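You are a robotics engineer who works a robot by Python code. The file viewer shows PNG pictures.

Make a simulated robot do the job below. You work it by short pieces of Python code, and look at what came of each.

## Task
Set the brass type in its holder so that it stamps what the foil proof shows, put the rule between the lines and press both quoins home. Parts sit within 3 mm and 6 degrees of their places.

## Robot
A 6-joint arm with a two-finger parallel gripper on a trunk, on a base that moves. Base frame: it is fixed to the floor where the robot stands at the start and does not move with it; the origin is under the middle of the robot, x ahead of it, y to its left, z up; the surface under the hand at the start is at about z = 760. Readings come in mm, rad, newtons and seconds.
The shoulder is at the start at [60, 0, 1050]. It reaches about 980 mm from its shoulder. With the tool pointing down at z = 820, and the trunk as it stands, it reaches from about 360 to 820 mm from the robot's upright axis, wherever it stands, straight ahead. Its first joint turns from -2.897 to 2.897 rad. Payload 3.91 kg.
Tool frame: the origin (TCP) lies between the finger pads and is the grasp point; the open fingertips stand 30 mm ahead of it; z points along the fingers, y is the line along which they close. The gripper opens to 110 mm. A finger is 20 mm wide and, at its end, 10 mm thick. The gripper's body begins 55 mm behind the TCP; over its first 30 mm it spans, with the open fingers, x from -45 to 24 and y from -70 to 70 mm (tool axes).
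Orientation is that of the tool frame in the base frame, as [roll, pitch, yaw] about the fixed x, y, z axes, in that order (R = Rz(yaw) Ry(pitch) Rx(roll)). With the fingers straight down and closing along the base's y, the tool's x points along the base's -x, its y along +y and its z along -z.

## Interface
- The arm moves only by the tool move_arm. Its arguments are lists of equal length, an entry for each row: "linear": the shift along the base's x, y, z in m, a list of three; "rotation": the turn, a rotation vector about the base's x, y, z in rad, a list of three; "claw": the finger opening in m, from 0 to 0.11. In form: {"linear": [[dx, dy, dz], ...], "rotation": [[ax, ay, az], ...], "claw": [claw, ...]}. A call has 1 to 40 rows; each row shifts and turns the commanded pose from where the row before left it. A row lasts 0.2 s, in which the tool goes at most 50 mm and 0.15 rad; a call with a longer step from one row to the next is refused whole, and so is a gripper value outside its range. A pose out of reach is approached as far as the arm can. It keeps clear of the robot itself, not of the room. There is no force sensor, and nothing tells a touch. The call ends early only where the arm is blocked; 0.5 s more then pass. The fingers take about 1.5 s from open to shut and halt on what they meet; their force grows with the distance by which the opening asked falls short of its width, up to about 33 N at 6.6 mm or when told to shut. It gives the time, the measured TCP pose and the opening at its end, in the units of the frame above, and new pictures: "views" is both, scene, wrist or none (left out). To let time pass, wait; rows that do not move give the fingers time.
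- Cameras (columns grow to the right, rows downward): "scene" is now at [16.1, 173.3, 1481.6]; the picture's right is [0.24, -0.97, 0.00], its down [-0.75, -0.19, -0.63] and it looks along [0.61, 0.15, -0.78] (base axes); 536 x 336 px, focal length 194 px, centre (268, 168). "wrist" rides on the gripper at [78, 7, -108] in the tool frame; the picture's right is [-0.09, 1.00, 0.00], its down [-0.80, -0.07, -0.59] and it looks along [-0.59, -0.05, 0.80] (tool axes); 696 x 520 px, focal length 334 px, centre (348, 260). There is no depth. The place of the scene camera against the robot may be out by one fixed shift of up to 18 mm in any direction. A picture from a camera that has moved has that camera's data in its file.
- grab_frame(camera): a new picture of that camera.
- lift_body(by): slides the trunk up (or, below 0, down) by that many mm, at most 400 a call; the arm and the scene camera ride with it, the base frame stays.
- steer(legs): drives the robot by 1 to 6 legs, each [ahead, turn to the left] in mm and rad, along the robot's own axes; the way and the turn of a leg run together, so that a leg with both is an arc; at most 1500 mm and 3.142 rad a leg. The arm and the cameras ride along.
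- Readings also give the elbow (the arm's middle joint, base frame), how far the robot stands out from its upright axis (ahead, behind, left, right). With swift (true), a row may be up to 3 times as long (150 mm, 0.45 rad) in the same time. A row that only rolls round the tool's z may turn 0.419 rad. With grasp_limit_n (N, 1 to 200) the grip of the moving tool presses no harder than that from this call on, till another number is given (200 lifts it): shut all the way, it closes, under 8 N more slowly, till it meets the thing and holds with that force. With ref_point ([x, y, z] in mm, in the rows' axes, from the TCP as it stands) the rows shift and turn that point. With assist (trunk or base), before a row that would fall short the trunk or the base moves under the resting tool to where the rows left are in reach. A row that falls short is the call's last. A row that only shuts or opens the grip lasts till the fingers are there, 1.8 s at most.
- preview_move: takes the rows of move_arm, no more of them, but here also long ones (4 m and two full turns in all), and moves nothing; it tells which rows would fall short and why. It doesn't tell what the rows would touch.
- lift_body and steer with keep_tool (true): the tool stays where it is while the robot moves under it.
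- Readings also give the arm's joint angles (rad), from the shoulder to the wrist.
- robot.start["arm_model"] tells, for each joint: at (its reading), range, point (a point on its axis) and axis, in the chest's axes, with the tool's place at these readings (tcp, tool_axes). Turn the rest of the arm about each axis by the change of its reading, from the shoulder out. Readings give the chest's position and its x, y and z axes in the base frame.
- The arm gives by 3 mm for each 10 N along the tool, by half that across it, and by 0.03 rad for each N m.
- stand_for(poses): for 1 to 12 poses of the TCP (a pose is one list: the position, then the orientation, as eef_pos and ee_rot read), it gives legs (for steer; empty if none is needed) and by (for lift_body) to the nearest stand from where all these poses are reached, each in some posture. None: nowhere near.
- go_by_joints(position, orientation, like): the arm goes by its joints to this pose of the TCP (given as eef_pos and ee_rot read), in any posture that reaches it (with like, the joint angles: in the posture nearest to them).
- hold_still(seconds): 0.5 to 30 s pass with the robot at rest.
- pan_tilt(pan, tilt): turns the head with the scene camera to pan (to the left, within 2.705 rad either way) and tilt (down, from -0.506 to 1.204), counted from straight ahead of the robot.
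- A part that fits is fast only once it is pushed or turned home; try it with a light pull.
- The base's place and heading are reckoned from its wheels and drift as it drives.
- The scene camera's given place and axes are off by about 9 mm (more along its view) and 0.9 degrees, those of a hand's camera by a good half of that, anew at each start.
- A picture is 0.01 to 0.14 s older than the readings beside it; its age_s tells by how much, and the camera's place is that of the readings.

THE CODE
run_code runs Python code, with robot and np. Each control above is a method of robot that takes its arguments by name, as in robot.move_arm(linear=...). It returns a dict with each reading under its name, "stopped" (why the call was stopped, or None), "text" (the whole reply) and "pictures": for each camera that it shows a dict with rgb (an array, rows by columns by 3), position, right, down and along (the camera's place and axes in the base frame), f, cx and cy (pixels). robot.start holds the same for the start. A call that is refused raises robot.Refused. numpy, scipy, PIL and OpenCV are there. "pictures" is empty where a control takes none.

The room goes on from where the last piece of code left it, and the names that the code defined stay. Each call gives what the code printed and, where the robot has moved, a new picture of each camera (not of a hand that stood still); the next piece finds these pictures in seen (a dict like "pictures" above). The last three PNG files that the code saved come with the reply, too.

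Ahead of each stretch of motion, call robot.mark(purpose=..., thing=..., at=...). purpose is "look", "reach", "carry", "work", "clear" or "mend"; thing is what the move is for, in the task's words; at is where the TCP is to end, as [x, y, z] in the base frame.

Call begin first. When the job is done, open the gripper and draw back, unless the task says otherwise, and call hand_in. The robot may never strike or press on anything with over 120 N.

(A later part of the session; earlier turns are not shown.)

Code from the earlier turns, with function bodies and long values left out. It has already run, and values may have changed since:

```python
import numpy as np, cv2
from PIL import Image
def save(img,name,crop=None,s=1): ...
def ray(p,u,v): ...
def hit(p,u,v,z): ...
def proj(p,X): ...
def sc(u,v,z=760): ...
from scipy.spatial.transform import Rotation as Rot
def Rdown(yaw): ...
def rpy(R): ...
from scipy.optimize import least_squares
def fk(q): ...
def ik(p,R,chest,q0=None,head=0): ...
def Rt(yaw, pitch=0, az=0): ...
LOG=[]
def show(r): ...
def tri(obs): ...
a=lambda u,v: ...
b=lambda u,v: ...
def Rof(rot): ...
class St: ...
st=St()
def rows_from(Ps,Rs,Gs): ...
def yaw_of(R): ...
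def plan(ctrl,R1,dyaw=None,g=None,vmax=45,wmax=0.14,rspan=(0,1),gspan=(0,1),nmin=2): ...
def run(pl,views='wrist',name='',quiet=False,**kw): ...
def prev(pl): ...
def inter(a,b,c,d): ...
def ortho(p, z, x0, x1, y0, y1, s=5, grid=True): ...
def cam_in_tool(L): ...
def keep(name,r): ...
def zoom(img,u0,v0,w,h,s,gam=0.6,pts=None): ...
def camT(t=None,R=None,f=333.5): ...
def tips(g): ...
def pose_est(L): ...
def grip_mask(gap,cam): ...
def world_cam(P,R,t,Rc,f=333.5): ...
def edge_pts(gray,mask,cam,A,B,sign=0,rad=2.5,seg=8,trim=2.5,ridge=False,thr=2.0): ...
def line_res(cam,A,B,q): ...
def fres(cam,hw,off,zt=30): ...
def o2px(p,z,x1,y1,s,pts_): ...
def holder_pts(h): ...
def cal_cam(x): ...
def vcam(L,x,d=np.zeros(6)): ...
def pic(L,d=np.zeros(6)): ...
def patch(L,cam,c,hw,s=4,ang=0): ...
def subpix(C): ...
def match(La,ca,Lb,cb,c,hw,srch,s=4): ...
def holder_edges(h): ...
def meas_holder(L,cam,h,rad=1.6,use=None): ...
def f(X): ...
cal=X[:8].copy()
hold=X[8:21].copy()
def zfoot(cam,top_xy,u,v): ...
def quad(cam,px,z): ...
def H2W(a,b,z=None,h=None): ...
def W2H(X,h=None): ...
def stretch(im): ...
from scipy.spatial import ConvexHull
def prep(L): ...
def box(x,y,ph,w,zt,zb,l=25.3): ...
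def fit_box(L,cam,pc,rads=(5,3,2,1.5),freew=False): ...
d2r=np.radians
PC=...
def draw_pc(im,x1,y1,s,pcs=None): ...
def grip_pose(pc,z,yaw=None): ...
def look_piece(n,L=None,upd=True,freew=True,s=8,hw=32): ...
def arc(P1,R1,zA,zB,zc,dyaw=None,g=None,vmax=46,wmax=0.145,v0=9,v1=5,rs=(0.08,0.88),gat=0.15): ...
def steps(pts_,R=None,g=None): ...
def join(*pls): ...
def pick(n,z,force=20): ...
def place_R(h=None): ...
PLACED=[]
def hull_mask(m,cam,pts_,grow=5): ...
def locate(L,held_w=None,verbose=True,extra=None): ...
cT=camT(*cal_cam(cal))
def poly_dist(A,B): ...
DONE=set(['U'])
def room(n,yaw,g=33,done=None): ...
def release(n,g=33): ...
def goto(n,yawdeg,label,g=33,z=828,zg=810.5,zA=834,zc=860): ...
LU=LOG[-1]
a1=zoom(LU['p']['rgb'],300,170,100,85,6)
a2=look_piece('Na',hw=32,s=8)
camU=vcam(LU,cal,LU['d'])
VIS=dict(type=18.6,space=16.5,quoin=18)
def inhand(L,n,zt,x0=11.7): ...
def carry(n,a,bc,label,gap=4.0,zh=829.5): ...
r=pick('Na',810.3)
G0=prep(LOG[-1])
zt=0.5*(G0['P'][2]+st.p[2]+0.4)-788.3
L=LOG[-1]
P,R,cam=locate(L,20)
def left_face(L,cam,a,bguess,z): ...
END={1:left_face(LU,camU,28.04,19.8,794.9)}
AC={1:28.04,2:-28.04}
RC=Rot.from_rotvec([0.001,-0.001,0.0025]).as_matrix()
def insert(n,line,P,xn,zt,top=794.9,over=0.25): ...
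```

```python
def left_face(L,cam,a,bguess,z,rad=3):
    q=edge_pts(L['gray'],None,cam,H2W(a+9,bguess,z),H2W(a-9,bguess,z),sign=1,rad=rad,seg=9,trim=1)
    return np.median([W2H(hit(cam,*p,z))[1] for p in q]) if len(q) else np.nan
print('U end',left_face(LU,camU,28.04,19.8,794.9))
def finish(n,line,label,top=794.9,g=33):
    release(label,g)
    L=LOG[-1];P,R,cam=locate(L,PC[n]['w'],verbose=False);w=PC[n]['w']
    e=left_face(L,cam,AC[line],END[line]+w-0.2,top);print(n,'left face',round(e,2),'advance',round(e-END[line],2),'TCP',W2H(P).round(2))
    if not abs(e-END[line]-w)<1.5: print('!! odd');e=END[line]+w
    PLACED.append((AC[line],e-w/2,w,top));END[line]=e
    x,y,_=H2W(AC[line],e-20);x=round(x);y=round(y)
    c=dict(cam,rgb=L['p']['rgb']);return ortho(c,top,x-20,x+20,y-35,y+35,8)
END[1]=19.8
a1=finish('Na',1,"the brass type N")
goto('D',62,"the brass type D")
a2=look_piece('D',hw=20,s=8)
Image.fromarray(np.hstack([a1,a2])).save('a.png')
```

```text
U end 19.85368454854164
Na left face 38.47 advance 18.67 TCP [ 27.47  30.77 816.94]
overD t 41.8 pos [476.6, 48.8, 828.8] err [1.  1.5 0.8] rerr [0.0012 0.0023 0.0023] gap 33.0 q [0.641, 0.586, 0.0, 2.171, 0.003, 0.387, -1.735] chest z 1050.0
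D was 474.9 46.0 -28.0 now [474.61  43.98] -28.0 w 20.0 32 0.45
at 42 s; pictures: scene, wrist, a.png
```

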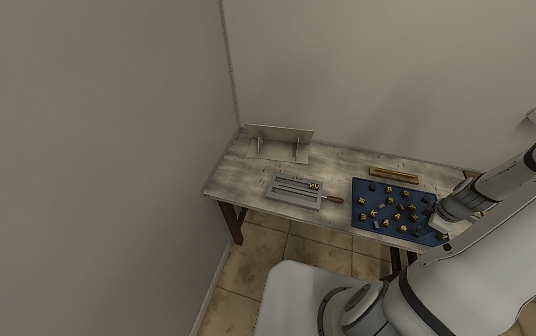

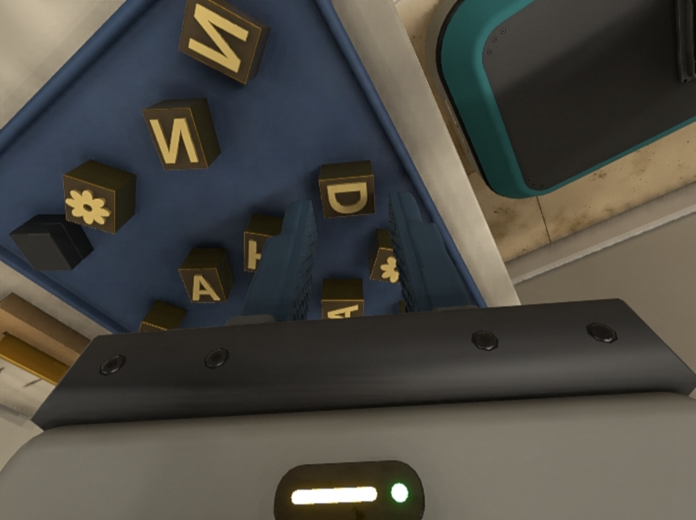

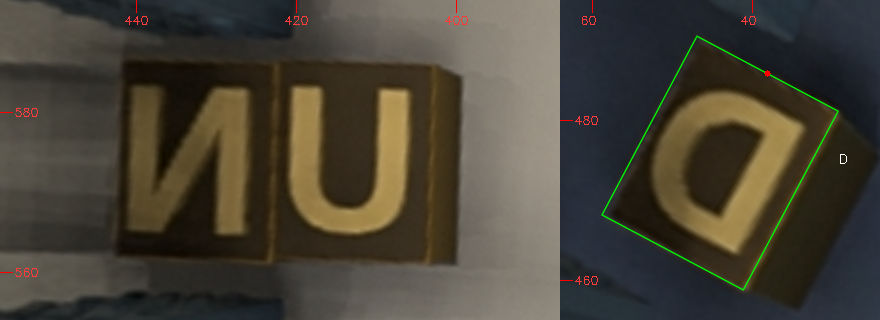

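```python
def overlay(L,u0,v0,w,h,s):
    cam=vcam(L,cal,L['d']);im=zoom(L['p']['rgb'],u0,v0,w,h,s,gam=0.8)
    for A,B,k,i in holder_edges(hold):
        for t in np.linspace(0,1,int(np.linalg.norm(B-A)/3)+2):
            u,v=proj(cam,A+(B-A)*t);cv2.circle(im,(int((u-u0)*s),int((v-v0)*s)),1,(255,0,0),-1)
    return im
for L in LOG[8:]:
    if 'EH' in L:
        cam=vcam(L,cal,L['d']);E=holder_edges(hold)
        print(L['name'],L['d'][:3].round(2),[(e,len(q),round(float(np.median(line_res(cam,E[e][0],E[e][1],q))),1)) for e,q in L['EH']])
Image.fromarray(overlay(LOG[-2],235,60,365,200,4)).save('a.png')
```

```text
hovU [ 0.48 -0.01 -0.01] [(0, 6, 0.1), (1, 20, -0.0), (2, 15, 0.0), (4, 4, -0.1), (5, 4, -0.1), (6, 3, -0.2), (8, 1, -0.5), (9, 1, 0.1), (10, 1, -0.1), (12, 3, -0.1), (13, 4, 0.0), (14, 7, -0.1)]
inU [ 0.38 -0.4  -0.02] [(0, 4, 0.1), (1, 21, 0.0), (2, 12, 0.0), (4, 4, -0.1), (9, 1, -0.1), (12, 1, -0.2), (13, 4, 0.0), (14, 7, -0.1)]
rel [-0.1  -0.22  0.13] [(0, 4, 0.0), (1, 17, 0.0), (2, 12, 0.0), (4, 4, -0.1), (6, 4, -0.1), (9, 1, -0.1), (12, 1, -0.3), (13, 4, -0.0), (14, 6, -0.1)]
hovNa [-0.02  0.2  -0.74] [(0, 9, -0.0), (1, 23, 0.1), (2, 18, -0.0), (4, 4, -0.1), (6, 1, -0.2), (8, 5, -0.2), (9, 1, -0.2), (10, 5, -0.3), (12, 6, -0.2), (13, 4, -0.1), (14, 11, -0.1)]
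inNa [ 0.13 -0.05 -0.04] [(0, 8, 0.1), (1, 23, 0.1), (2, 18, 0.0), (4, 3, -0.1), (6, 1, -0.2), (8, 3, -0.2), (9, 1, -0.1), (10, 4, -0.2), (12, 5, -0.2), (13, 5, -0.2), (14, 10, -0.2)]
rel [-0.02  0.31 -0.1 ] [(0, 8, 0.1), (1, 23, 0.1), (2, 17, 0.0), (4, 4, -0.1), (6, 4, -0.1), (8, 3, -0.5), (9, 1, -0.2), (10, 3, -0.3), (12, 5, -0.2), (13, 5, -0.1), (14, 9, -0.2)]
at 42 s; pictures: a.png
```

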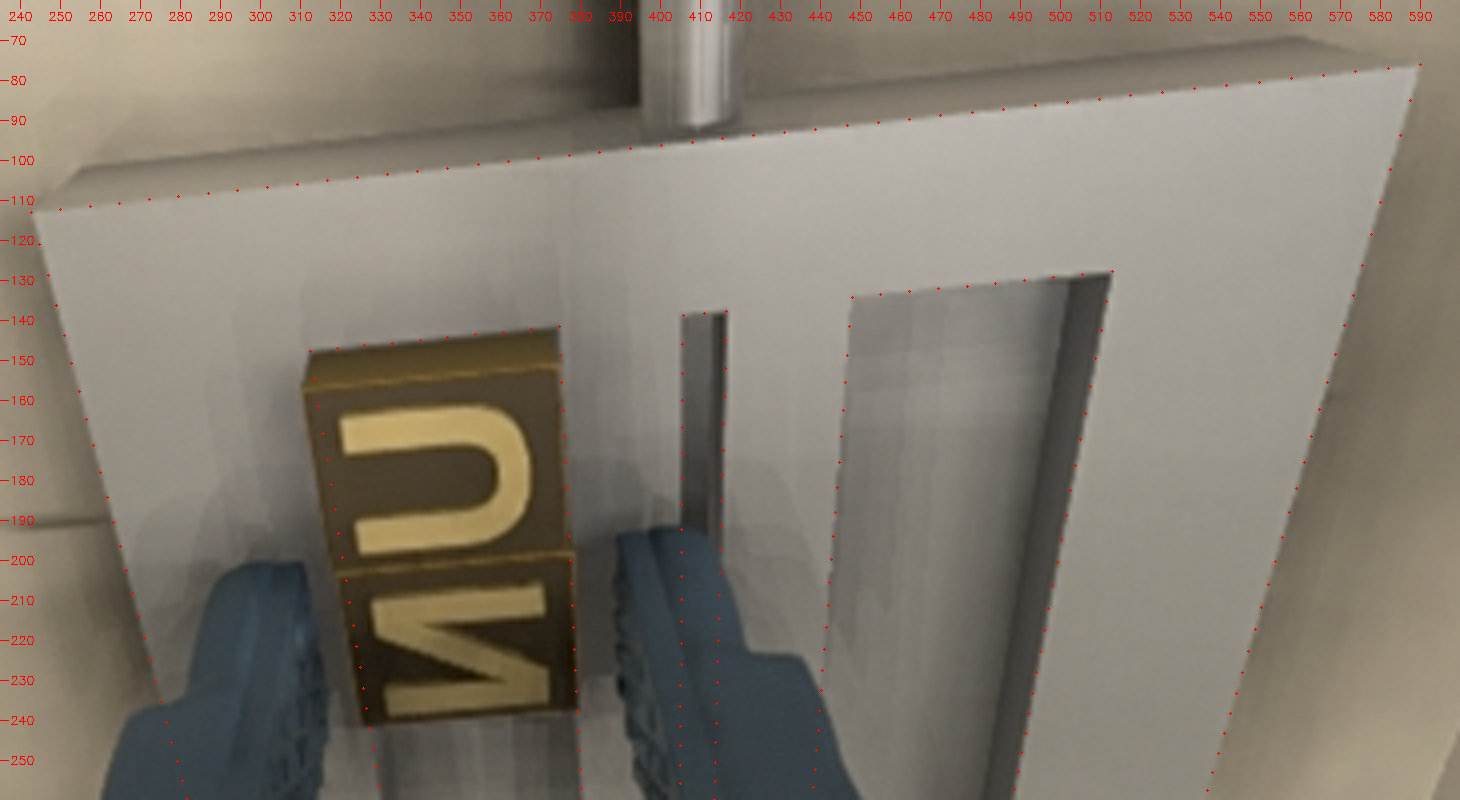

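```python
names=[(i,L['name']) for i,L in enumerate(LOG)];print(names)
def glyph_box(L,cam,a,b0,b1,z,s=12):
    aa=a+14-(np.arange(28*s)+.5)/s;bb=b0+(np.arange(int((b1-b0)*s))+.5)/s
    A,B=np.meshgrid(aa,bb,indexing='ij');th=hold[2]
    Xw=np.stack([hold[0]+A*np.cos(th)-B*np.sin(th),hold[1]+A*np.sin(th)+B*np.cos(th),np.full_like(A,z)],-1)
    uv=(proj(cam,Xw)-.5).astype(np.float32)
    return cv2.remap(L['p']['rgb'],uv[...,0],uv[...,1],cv2.INTER_CUBIC)
ims=[]
for L in LOG[9:]:
    if 'd' in L:
        im=glyph_box(L,vcam(L,cal,L['d']),28.04,-6,46,794.9)
        for b_ in (0,20,40): cv2.line(im,((b_+6)*12,0),((b_+6)*12,336),(0,255,0),1)
        for a_ in (-12.5,12.5): cv2.line(im,(0,int((14+a_)*12)),(624,int((14+a_)*12)),(0,255,0),1)
        cv2.putText(im,L['name'],(500,20),0,.6,(255,0,0),2);ims.append(im)
ims.append(ims[0]*0)
Image.fromarray(np.vstack([np.hstack(ims[i:i+2]) for i in (0,2,4)])).save('a.png')
```

```text
[(0, 'start'), (1, 'stand'), (2, 'holder1'), (3, 'proof'), (4, 'holder2'), (5, 'hoverU'), (6, 'overU'), (7, 'gripU'), (8, 'hovU'), (9, 'inU'), (10, 'rel'), (11, 'overNa'), (12, 'gripNa'), (13, 'hovNa'), (14, 'inNa'), (15, 'rel'), (16, 'overD')]
at 42 s; pictures: a.png
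```

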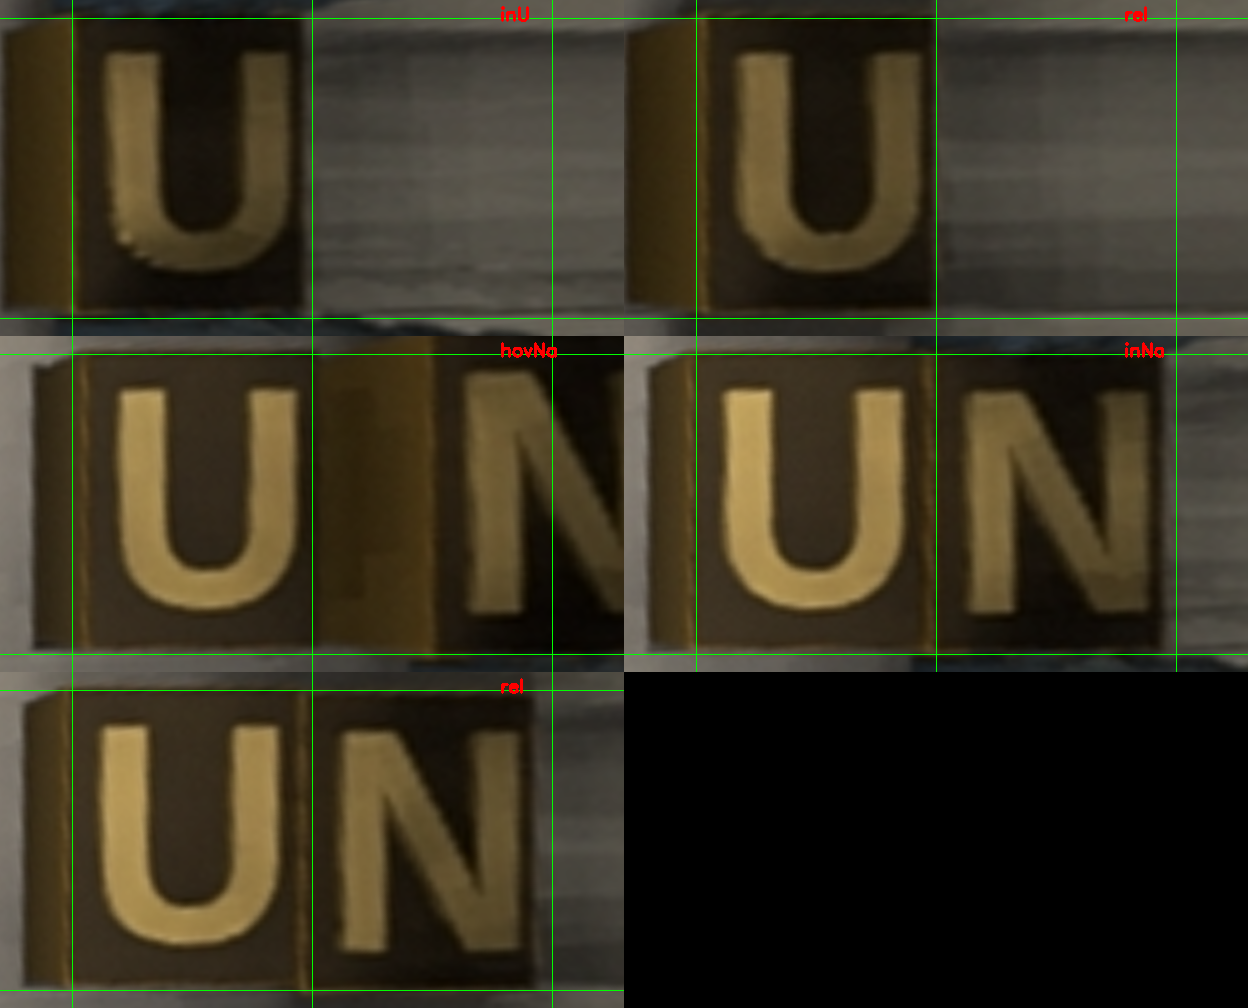

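```python
import inspect
ZT=dict(type=787.1,space=784.3,quoin=785.6);VIS=dict(type=19.0,space=16.3,quoin=18);RISE=6.6
def fit_box(L,cam,pc,rads=(5,3,2,1.5),freew=False):
    prep(L);x=np.array([pc['x'],pc['y'],pc['ph'],pc['w']],float);kind=pc['kind']
    zt,zb,l=dict(type=(787.1,768.1,25.2),space=(784.3,768,25.2),quoin=(785.6,767,24.6))[kind]
    for rad in rads:
        B=box(*x,zt,zb,l);uv=proj(cam,B)
        if kind=='space': order=[0,1,2,3];img=L['gray']
        else: order=list(ConvexHull(uv).vertices);img=L['chroma']
        ob=[]
        for i,j in zip(order,order[1:]+order[:1]):
            q=edge_pts(img,L['mask'],cam,B[i],B[j],sign=1,rad=rad,seg=5,trim=2,thr=2.5)
            if len(q): ob.append((i,j,q))
        n=sum(len(q) for _,_,q in ob)
        if n<5: return None
        def f(y):
            B=box(*y,zt,zb,l)
            return np.concatenate([line_res(cam,B[i],B[j],q)/0.4 for i,j,q in ob]+[[(y[3]-pc['w'])/(2 if freew else 0.3),(y[0]-pc['x'])/5,(y[1]-pc['y'])/5,(y[2]-pc['ph'])/0.2]])
        r=least_squares(f,x,loss='soft_l1');x=r.x
    return x,n,float(np.sqrt(np.mean(r.fun**2))*0.4)
def look_piece(n,L=None,upd=True,freew=True,s=8,hw=20):
    L=prep(L or LOG[-1]);c=pic(L);pc=PC[n]
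    o=fit_box(L,c,pc,freew=freew);print(n,'was',round(pc['x'],1),round(pc['y'],1),round(np.degrees(pc['ph']),1),'now',o[0][:2].round(2),round(np.degrees(o[0][2]),1),'w',round(o[0][3],1),o[1],round(o[2],2))
    if upd: pc['x'],pc['y'],pc['ph']=o[0][:3]
    x,y=round(pc['x']),round(pc['y'])
    return draw_pc(ortho(c,ZT[pc['kind']],x-hw,x+hw,y-hw,y+hw,s),x+hw,y+hw,s)
for n in ('Na','Nb','Nc','Nd','U','D','H','K'): PC[n]['w']=19.7
for n in ('Aa','Ab','Ac','G'): PC[n]['w']=20.7
END[1]=left_face(LOG[15],vcam(LOG[15],cal,LOG[15]['d']),28.04,39.3,793.7);print(END)
look_piece('D')
# refine the neighbours seen in this picture
for n in ('Nd','Nc','Fb'): look_piece(n)
def fetch(n,line,label,zg=810.3,zh=829.5):
    global zt,P,xn
    PC[n]['yawpick']=yaw_of(st.R) if abs(yaw_of(st.R))<3.1 else np.pi
    r=pick(n,zg);G0=prep(LOG[-1]);zt=0.5*(G0['P'][2]+st.p[2]+0.4)-ZT[PC[n]['kind']];DONE.add(n)
    assert 23<r['finger_gap']<26.5
    carry(n,AC[line],END[line]+PC[n]['w']/2,label,zh=zh)
    L=LOG[-1];P,R,cam=locate(L,PC[n]['w'],verbose=False);ih=inhand(L,n,zt,11.4)
    print('zt',round(zt,2),'inhand',ih.round(2),'TCP',W2H(P).round(2),'vs cmd',(W2H(P)-W2H(st.p)).round(2),'d',L['d'][:3].round(2),'gap to prev',round(W2H(P)[1]-ih[0]-END[line],2))
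    return ih
ih=fetch('D',1,"the brass type D to the far line of the holder")
```

```text
{1: np.float64(39.24580062027388)}
D was 474.6 44.0 -28.0 now [474.65  44.38] -27.9 w 20.6 31 0.54
Nd was 479.4 -32.2 -61.4 now [479.44 -34.23] -61.1 w 20.7 39 0.33
Nc was 521.4 -16.8 59.9 now [521.25 -18.52] 59.0 w 20.4 43 0.39
Fb was 580.6 -19.2 33.9 now [580.43 -20.88] 32.5 w 22.2 39 0.72
gripD t 43.4 pos [474.7, 46.5, 809.8] err [-0.7  1.1 -0.4] rerr [-0.0006  0.0032 -0.0001] gap 24.7 q [0.644, 0.632, 0.0, 2.164, 0.002, 0.347, -1.735] chest z 1050.0
hovD t 46.8 pos [576.0, 459.0, 830.5] err [0.8 1.3 1. ] rerr [ 0.0011  0.0036 -0.0048] gap 24.6 q [-0.34, 0.639, 0.0, 2.044, 0.009, 0.463, -1.21] chest z 1050.0
zt 22.78 inhand [12.42 11.77 13.02] TCP [ 28.69  55.68 828.61] vs cmd [ 0.35  1.53 -0.89] d [-0.27  0.34 -0.63] gap to prev 4.01
at 47 s; pictures: scene, wrist
```

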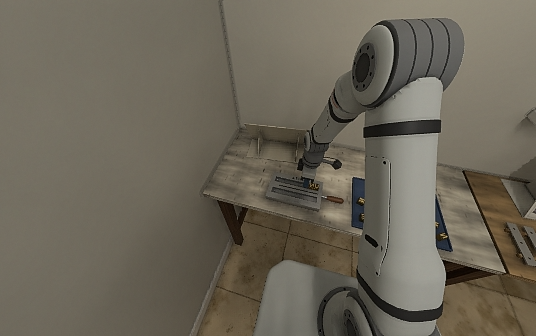

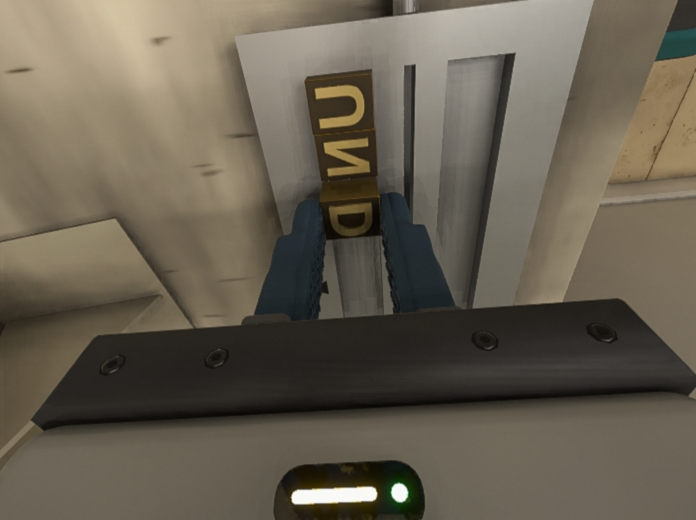

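```python
def setdown(n,line,label,ih,over=0.5,g=33):
    kind=PC[n]['kind'];top=ZT[kind]+RISE
    xn=np.nanmean([ih[0],ih[1]+(0.85 if kind=='type' else 0)])
    hp,ih2=insert(n,line,P,xn,zt,top=top,over=over)
    ok=abs(hp[2]-zt-top)<1.5 and abs(hp[1]-xn-END[line])<1.2 and abs(hp[0]-AC[line])<1.3 and (not abs(ih2[0]-ih[0])>0.8)
    assert ok,'not seated'
    return finish(n,line,label,top=top,g=g)
def nxt(n,yaw,label,a1,**kw):
    goto(n,yaw,label,**kw)
    a2=look_piece(n)
    Image.fromarray(np.hstack([a1,a2])).save('a.png')
a1=setdown('D',1,"the brass type D",ih)
nxt('Aa',72,"the brass type A",a1)
```

```text
in: TCP [ 27.99  51.69 817.07] vs cmd [0.18 0.97 0.99] rot [ 0.001   0.0026 -0.0045] top z 794.29 right face b 39.17 prev end 39.25 inhand [12.45 12.57 12.39] gap 24.6
D left face 59.39 advance 20.14 TCP [ 28.19  51.73 815.79]
overAa t 51.5 pos [486.0, 152.5, 827.4] err [-0.8  1.  -0.6] rerr [ 0.0065 -0.0026 -0.0033] gap 32.7 q [0.407, 0.538, 0.0, 2.304, 0.016, 0.302, -1.676] chest z 1050.0
Aa was 486.4 150.4 -18.4 now [484.73 150.15] -20.2 w 21.6 31 0.55
at 51 s; pictures: scene, wrist, a.png
```

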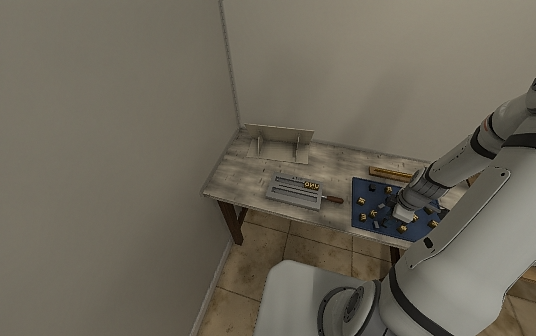

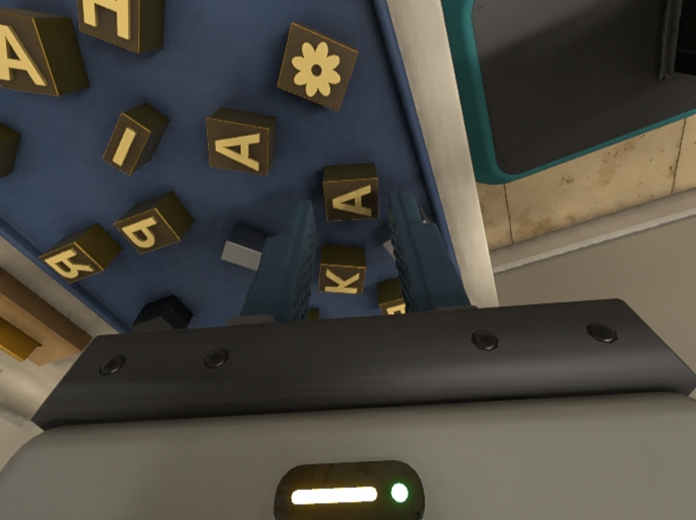

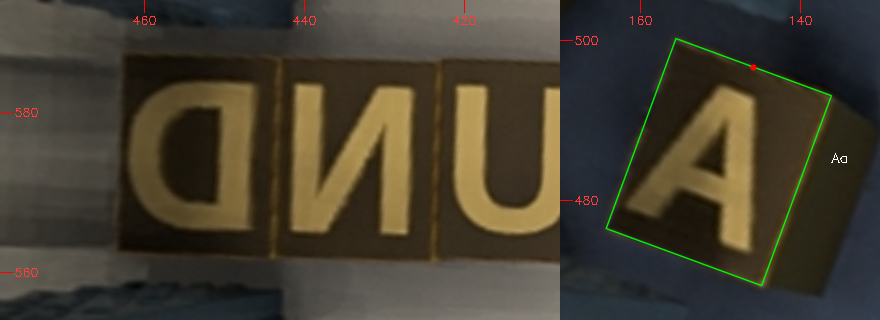

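```python
LA=LOG[-1]
for n in ('Ab','I'): look_piece(n)
imF=ortho(pic(LA),787.1,456,496,76,116,12)
ih=fetch('Aa',1,"the brass type A to the far line of the holder")
a1=setdown('Aa',1,"the brass type A",ih)
nxt('Nb',-19,"the brass type N",a1)
Image.fromarray(imF).save('b.png')
```

```text
Ab was 520.6 107.9 -33.7 now [519.53 107.07] -33.8 w 21.3 41 0.58
I was 563.3 87.9 25.8 now [561.95  87.2 ] 25.6 w 10.0 18 0.51
gripAa t 53.2 pos [485.1, 152.9, 810.8] err [-0.6  2.   0.3] rerr [ 0.0052 -0.0002  0.0018] gap 24.9 q [0.407, 0.583, 0.0, 2.3, 0.014, 0.26, -1.648] chest z 1049.9
hovAa t 56.2 pos [575.8, 479.8, 829.2] err [ 0.   2.  -0.3] rerr [-0.0049  0.0017 -0.0018] gap 24.8 q [-0.384, 0.648, 0.0, 2.021, -0.003, 0.476, -1.159] chest z 1050.0
zt 23.67 inhand [12.35 11.77 12.53] TCP [ 28.08  75.22 829.05] vs cmd [-0.26  0.93 -0.45] d [ 0.04 -0.    0.29] gap to prev 3.48
in: TCP [ 28.57  72.19 817.77] vs cmd [0.45 1.37 0.8 ] rot [-0.0024  0.0028 -0.0015] top z 794.1 right face b 59.71 prev end 59.39 inhand [12.35 12.57 10.56] gap 24.8
Aa left face 80.16 advance 20.77 TCP [ 28.8   72.35 817.15]
overNb t 62.2 pos [558.1, 235.5, 828.0] err [0.5 1.  0. ] rerr [ 0.0009 -0.0024  0.0011] gap 32.7 q [0.159, 0.588, 0.0, 2.168, 0.009, 0.384, 0.152] chest z 1050.0
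Nb was 556.0 235.0 71.3 now [554.71 234.01] 70.6 w 20.6 31 0.42
at 62 s; pictures: scene, wrist, a.png, b.png
```

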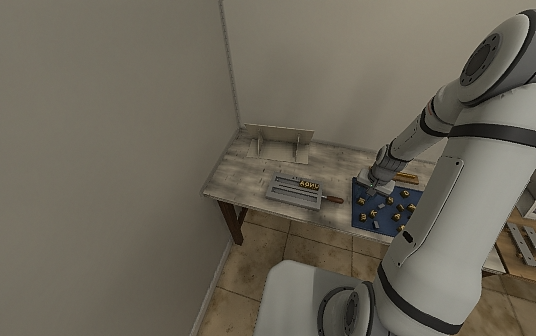

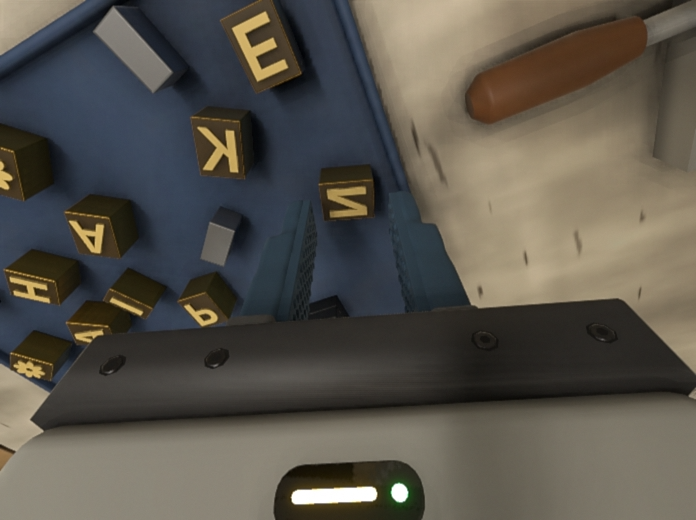

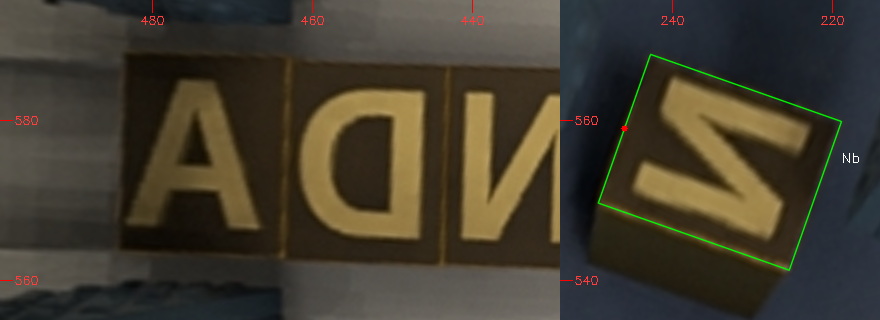

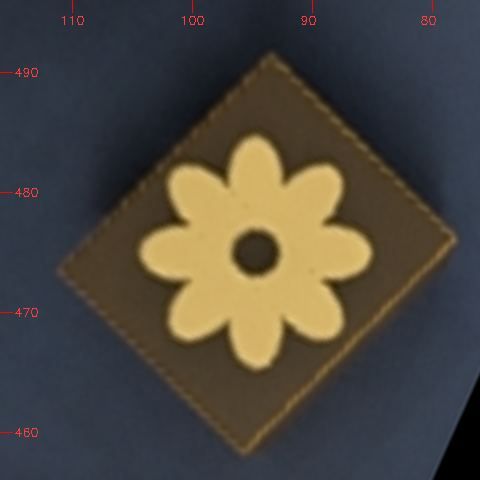

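```python
PC['Fa'].update(x=474.8,y=94.5,ph=d2r(-44.2),w=21.8);PC['Fb']['w']=21.8
for n in ('K','Sb','Sa'): look_piece(n)
ih=fetch('Nb',1,"the brass type N to the far line of the holder")
a1=setdown('Nb',1,"the brass type N",ih)
PC['G'].update(x=639,y=61)
nxt('G',112,"the brass type G",a1)
```

```text
K was 510.3 192.1 155.5 now [509.28 193.36] 150.6 w 20.3 39 0.38
Sb was 467.9 185.5 11.9 now [466.63 185.69] 11.7 w 12.3 42 0.12
Sa was 551.7 159.8 -48.9 now [550.71 160.  ] -48.9 w 12.9 15 0.15
gripNb t 63.9 pos [556.0, 233.6, 809.3] err [-0.4  0.3 -1.2] rerr [ 0.0027 -0.0031 -0.0055] gap 24.8 q [0.162, 0.63, 0.0, 2.168, 0.01, 0.342, 0.166] chest z 1049.9
hovNb t 67.9 pos [577.3, 500.7, 830.0] err [0.9 2.1 0.5] rerr [ 0.001  -0.0016 -0.0008] gap 24.7 q [-0.422, 0.658, 0.0, 1.993, -0.003, 0.489, -1.121] chest z 1050.0
zt 23.18 inhand [12.07 11.35 12.63] TCP [ 28.94  96.75 829.71] vs cmd [0.6  1.7  0.21] d [-0.12  0.   -0.19] gap to prev 4.52
in: TCP [ 28.14  92.53 817.45] vs cmd [0.45 1.28 0.97] rot [ 0.0001 -0.0028 -0.0022] top z 794.27 right face b 80.39 prev end 80.16 inhand [13.41 11.31 11.18] gap 24.7
Traceback (most recent call last):
  File "code39", line 5, in <module>
    a1=setdown('Nb',1,"the brass type N",ih)
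  File "code37", line 7, in setdown
    assert ok,'not seated'
           ^^
AssertionError: not seated
at 69 s; pictures: scene, wrist
```

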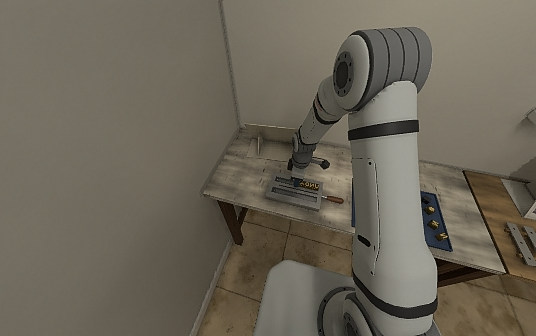

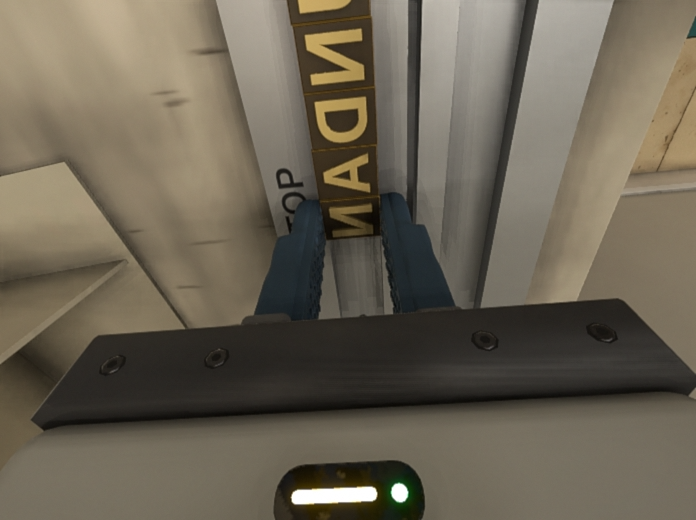

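```python
def inhand(L,n,zt,x0=11.7):
    prep(L);pc=PC[n];w=pc['w'];out=[];ty=pc['kind']=='type'
    for x,z,img,sg in ((x0-w,zt,L['gray'],1 if pc['kind']!='space' else 0),(x0,zt,L['gray'],-1 if ty else 0),(x0,zt+VIS[pc['kind']],L['gray'],0)):
        q=edge_pts(img,None,cT,[x,-10,z],[x,10,z],sign=sg,rad=3.5,seg=10,trim=1)
        out.append(np.median([ (lambda d:(cT['position']+d*(z-cT['position'][2])/d[2])[0])(ray(cT,*p)) for p in q])-x+x0 if len(q) else np.nan)
    return np.array(out)
ih2=inhand(LOG[-1],'Nb',zt);print(ih2)
assert abs(ih2[0]-12.07)<0.6
a1=finish('Nb',1,"the brass type N",top=793.7)
PC['G'].update(x=639,y=61)
nxt('G',112,"the brass type G",a1)
```

```text
[12.07724028 11.30862676 11.17878281]
Nb left face 99.79 advance 19.63 TCP [ 28.32  91.95 816.03]
overG t 73.3 pos [636.8, 62.7, 828.6] err [-1.8  0.6  0.6] rerr [ 0.0018  0.0035 -0.0012] gap 33.0 q [0.443, 0.778, 0.0, 1.726, -0.002, 0.641, -2.402] chest z 1050.0
G was 639 61 22.0 now [639.27  60.47] 27.1 w 21.5 16 0.1
at 73 s; pictures: scene, wrist, a.png
```

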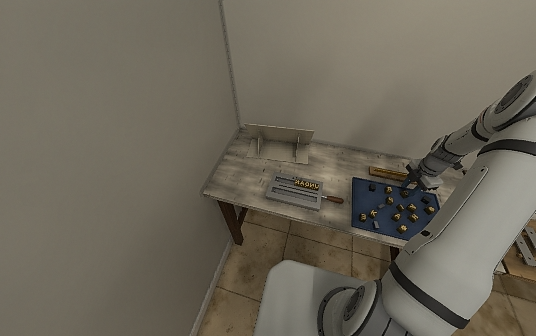

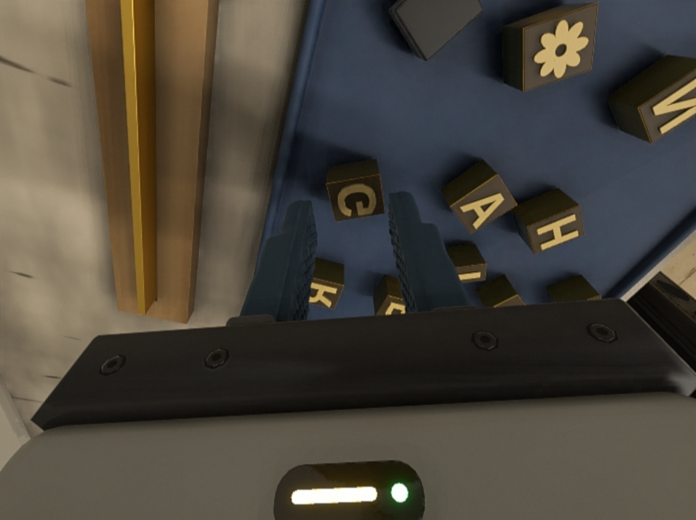

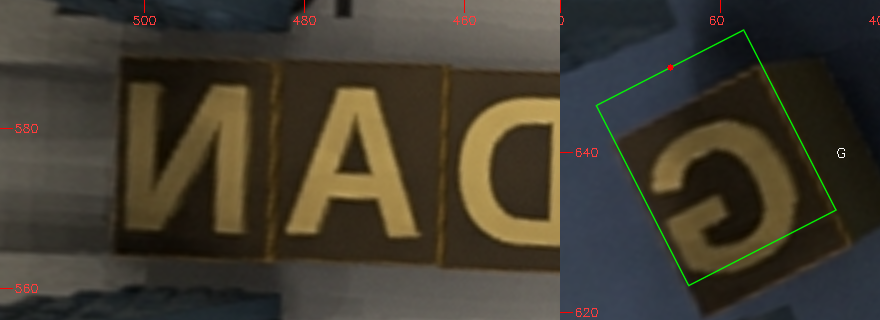

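```python
PC['G'].update(x=635.3,y=58.5);PC['G']['w']=21.2
LG=LOG[-1]
a2=look_piece('G',hw=24);a3=look_piece('Ac',hw=24);PC['H'].update(ph=d2r(-45));a4=look_piece('H',hw=24);a5=look_piece('Fb',hw=24)
Image.fromarray(np.hstack([a2,a3,a4,a5])).save('a.png')
```

```text
G was 635.3 58.5 27.1 now [635.01  58.29] 27.1 w 21.4 32 0.49
Ac was 573.9 46.2 -124.0 now [574.19  44.06] -122.1 w 22.6 24 0.47
H was 531 48 -45.0 now [529.92  47.64] -41.0 w 24.0 24 0.61
Fb was 580.4 -20.9 32.5 now [580.77 -21.  ] 34.4 w 22.7 42 0.42
at 73 s; pictures: a.png
```

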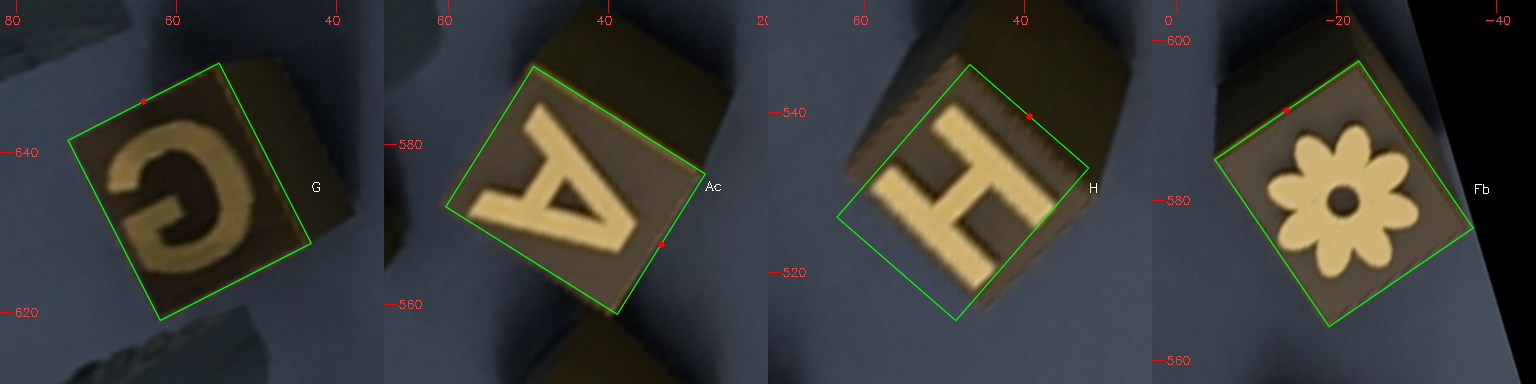

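```python
PC['H'].update(x=531,y=46,ph=d2r(46));look_piece('H',L=LG)
ih=fetch('G',1,"the brass type G to the far line of the holder")
a1=setdown('G',1,"the brass type G",ih)
nxt('Ab',56,"the brass type A",a1)
```

```text
H was 531 46 46.0 now [531.2   46.22] 45.8 w 21.6 31 0.38
gripG t 75.3 pos [634.8, 59.9, 810.2] err [-0.6  0.9  0. ] rerr [ 0.0006  0.001  -0.004 ] gap 24.8 q [0.45, 0.81, 0.0, 1.726, -0.002, 0.609, -2.496] chest z 1049.9
hovG t 78.6 pos [576.7, 520.0, 829.1] err [-0.3  1.8 -0.4] rerr [ 0.0022  0.0055 -0.0048] gap 24.8 q [-0.456, 0.672, 0.0, 1.962, 0.007, 0.511, -1.094] chest z 1050.0
zt 23.2 inhand [12.6  11.35 12.41] TCP [ 28.72 115.64 829.4 ] vs cmd [ 0.38  0.95 -0.1 ] d [ 0.16 -0.09 -0.29] gap to prev 3.26
in: TCP [ 28.58 112.46 817.73] vs cmd [0.78 1.32 1.23] rot [ 0.0008  0.005  -0.0018] top z 794.53 right face b 100.06 prev end 99.79 inhand [12.62 11.33 12.29] gap 24.8
G left face 121.58 advance 21.79 TCP [ 27.76 112.11 817.13]
overAb t 83.7 pos [520.9, 110.6, 829.3] err [0.7 2.6 1.3] rerr [-0.0003 -0.0005  0.0012] gap 32.9 q [0.463, 0.59, 0.0, 2.155, 0.0, 0.394, -1.45] chest z 1050.0
Ab was 519.5 107.1 -33.8 now [519.95 107.26] -33.5 w 21.7 29 0.37
at 84 s; pictures: scene, wrist, a.png
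```

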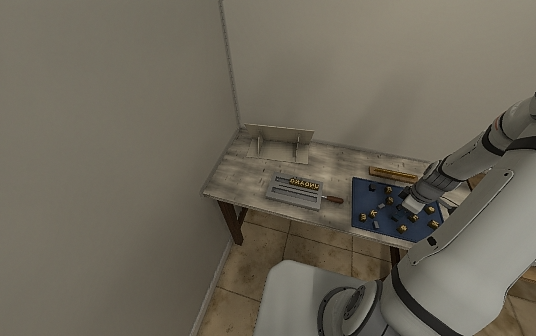

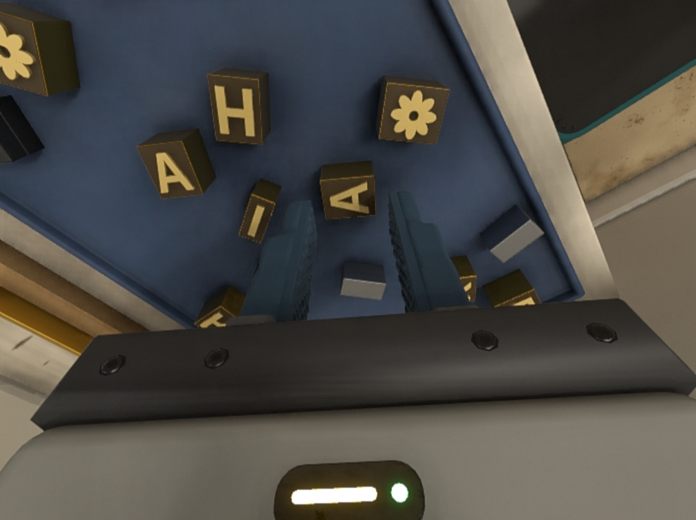

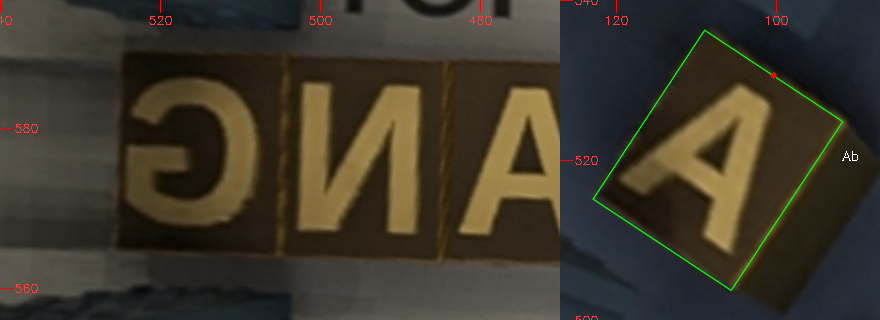

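```python
for n in ('H','Fa','Ac','I'): look_piece(n)
END[1]=121.1
ih=fetch('Ab',1,"the brass type A to the far line of the holder")
a1=setdown('Ab',1,"the brass type A",ih)
nxt('Nd',29,"the brass type N",a1)
```

```text
H was 531.2 46.2 45.8 now [531.38  46.92] 45.2 w 20.3 36 0.34
Fa was 474.8 94.5 -44.2 now [475.71  94.69] -44.6 w 22.4 41 0.6
Ac was 574.2 44.1 -122.1 now [574.49  45.08] -122.5 w 21.4 39 0.46
I was 562.0 87.2 25.6 now [563.18  86.1 ] 25.7 w 12.5 15 0.4
gripAb t 85.3 pos [520.4, 108.6, 810.9] err [0.2 1.1 1.4] rerr [-0.0014 -0.0022 -0.0053] gap 25.0 q [0.464, 0.637, 0.0, 2.15, -0.003, 0.351, -1.449] chest z 1050.0
hovAb t 88.8 pos [579.0, 540.7, 832.0] err [1.4 1.2 2.5] rerr [-0.0009  0.0026 -0.0038] gap 24.9 q [-0.494, 0.684, 0.0, 1.927, 0.002, 0.531, -1.049] chest z 1049.9
zt 23.1 inhand [12.62 11.91 12.92] TCP [ 29.58 137.05 830.51] vs cmd [1.24 1.05 1.01] d [-0.26  0.22 -0.75] gap to prev 3.33
in: TCP [ 27.98 134.23 817.06] vs cmd [0.61 1.49 0.66] rot [-0.0006  0.0008 -0.0044] top z 793.96 right face b 121.54 prev end 121.1 inhand [12.59 11.86 10.61] gap 24.9
Ab left face 142.43 advance 21.33 TCP [ 28.18 134.29 816.8 ]
overNd t 94.6 pos [480.8, -33.5, 829.5] err [-0.1 -0.1  1.5] rerr [-0.0004 -0.0025  0.0003] gap 32.6 q [0.77, 0.658, 0.0, 1.991, 0.002, 0.49, -1.283] chest z 1050.0
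Nd was 479.4 -34.2 -61.1 now [478.95 -35.27] -60.2 w 20.5 32 0.52
at 95 s; pictures: scene, wrist, a.png
```

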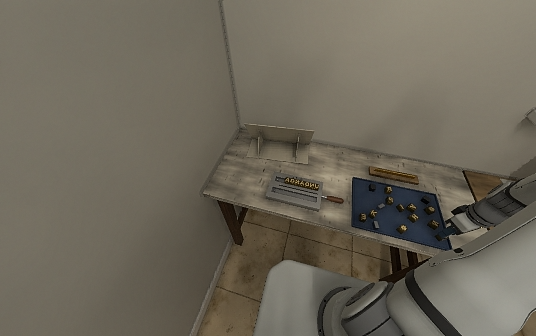

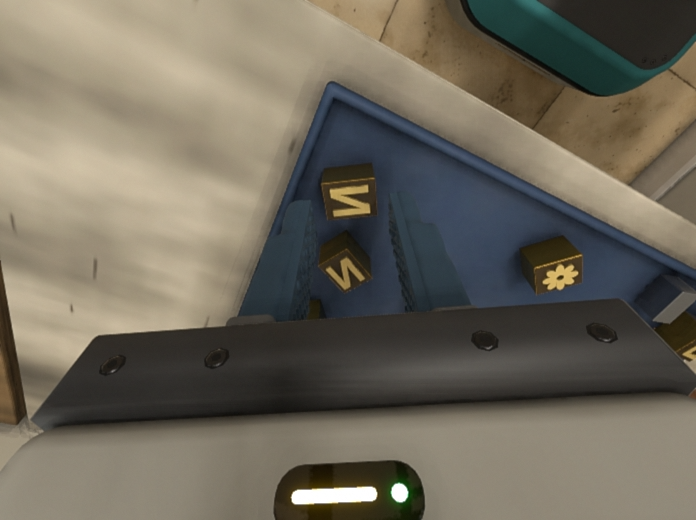

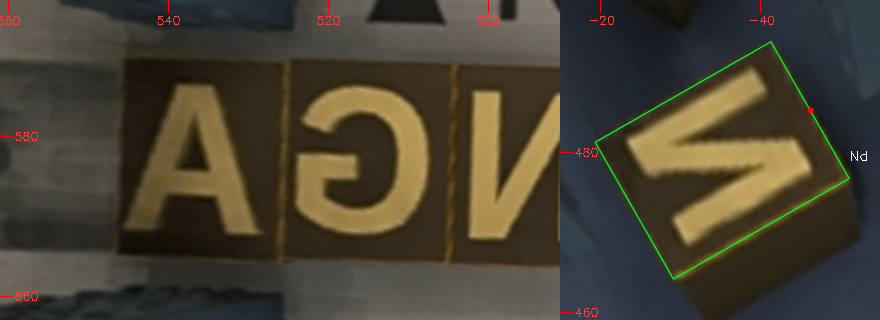

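```python
END[1]=142.1
ih=fetch('Nd',1,"the brass type N to the far line of the holder")
a1=setdown('Nd',1,"the brass type N",ih)
LE1=LOG[-1]
nxt('Fa',45,"the brass flower ornament",a1)
Image.fromarray(overlay(LE1,230,0,330,330,3)).save('b.png')
```

```text
gripNd t 96.2 pos [481.5, -33.2, 810.8] err [0.8 0.9 1.2] rerr [ 0.0037 -0.0013 -0.0052] gap 24.9 q [0.77, 0.702, 0.0, 1.983, 0.003, 0.459, -1.293] chest z 1049.9
hovNd t 100.1 pos [579.2, 562.8, 831.1] err [0.9 2.3 1.6] rerr [-0.0019  0.0027 -0.0028] gap 24.8 q [-0.531, 0.702, 0.0, 1.887, 0.002, 0.555, -1.012] chest z 1049.9
zt 22.93 inhand [12.45 11.77 12.97] TCP [ 29.82 158.91 830.39] vs cmd [1.48 1.91 0.89] d [ 0.21  0.42 -0.38] gap to prev 4.36
in: TCP [ 28.09 154.53 817.12] vs cmd [0.85 0.95 0.9 ] rot [-0.0006  0.0019 -0.0057] top z 794.2 right face b 142.0 prev end 142.1 inhand [12.53 11.7  11.18] gap 24.8
Nd left face 162.0 advance 19.9 TCP [ 28.32 154.55 816.84]
overFa t 105.7 pos [476.5, 95.1, 827.8] err [ 0.4 -0.  -0.2] rerr [-0.0003  0.0011 -0.0006] gap 32.9 q [0.545, 0.553, 0.0, 2.251, -0.002, 0.339, -1.34] chest z 1050.0
Fa was 475.7 94.7 -44.6 now [474.77  93.38] -44.3 w 22.4 33 0.62
at 106 s; pictures: scene, wrist, a.png, b.png
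```

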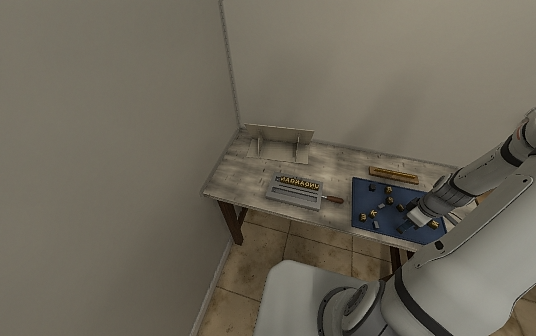

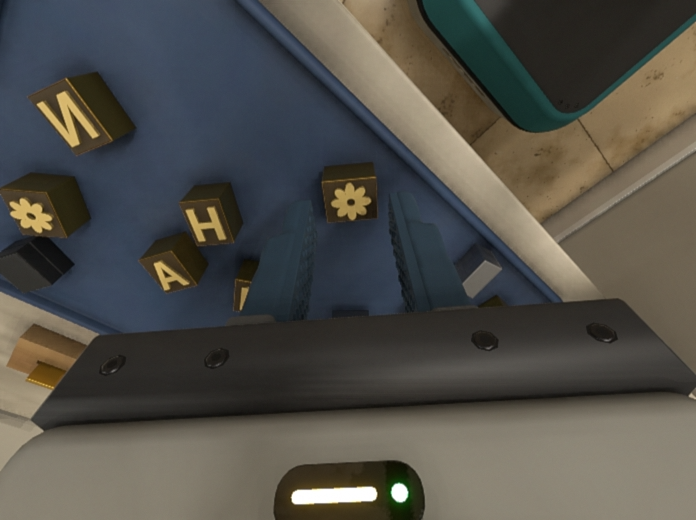

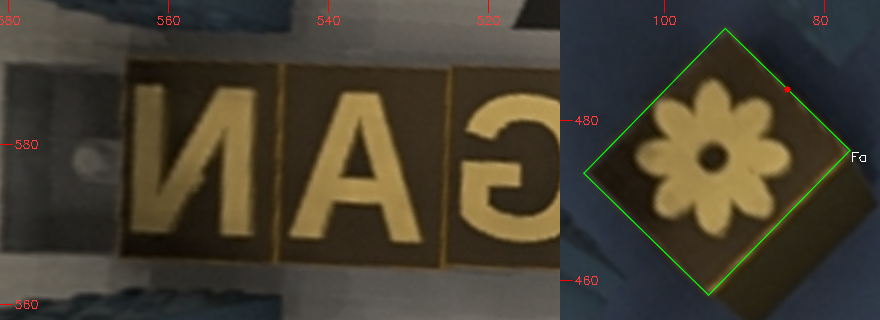

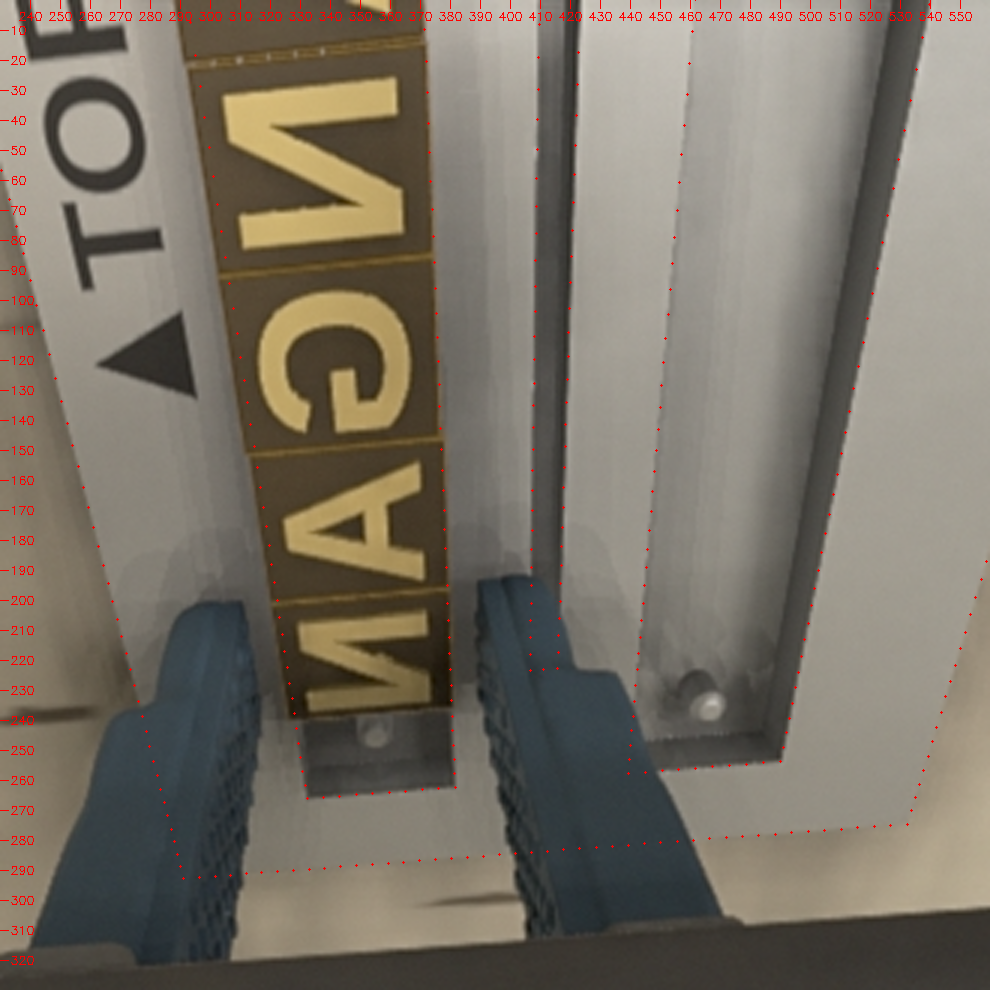

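```python
END[2]=0.0
look_piece('Nc')
ih=fetch('Fa',2,"the brass flower ornament to the near line of the holder")
a1=setdown('Fa',2,"the brass flower ornament",ih)
PC['Sb']['w']=12.5;PC['Sa']['w']=12.5
nxt('Sb',102,"the space",a1,z=825,zg=807)
```

```text
Nc was 521.2 -18.5 59.0 now [520.24 -18.58] 58.7 w 20.4 50 0.43
gripFa t 107.5 pos [475.1, 94.8, 811.9] err [0.1 0.9 1.5] rerr [ 0.0004  0.0018 -0.0049] gap 24.8 q [0.546, 0.599, 0.0, 2.248, -0.007, 0.298, -1.339] chest z 1050.0
hovFa t 110.5 pos [518.0, 421.0, 831.0] err [0.1 0.8 1.5] rerr [-0.0007  0.0076 -0.0058] gap 24.7 q [-0.3, 0.55, 0.0, 2.248, 0.003, 0.351, -1.243] chest z 1050.0
zt 24.06 inhand [11.73 11.12   nan] TCP [-27.14  15.94 830.79] vs cmd [0.6  1.04 1.29] d [ 0.04  0.47 -0.06] gap to prev 4.21
in: TCP [-27.75  11.32 818.29] vs cmd [0.64 0.52 0.93] rot [ 0.0002  0.0024 -0.0024] top z 794.23 right face b -0.53 prev end 0.0 inhand [11.73 11.05 11.7 ] gap 24.7
Fa left face 21.63 advance 21.63 TCP [-27.48  11.29 818.13]
overSb t 114.8 pos [464.9, 193.6, 825.7] err [-0.7  2.8  0.7] rerr [ 0.0048  0.0016 -0.0036] gap 32.7 q [0.326, 0.504, 0.0, 2.403, 0.023, 0.237, -2.126] chest z 1050.0
Sb was 466.6 185.7 11.7 now [467.4  185.46] 11.3 w 13.0 27 0.24
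at 115 s; pictures: scene, wrist, a.png
```

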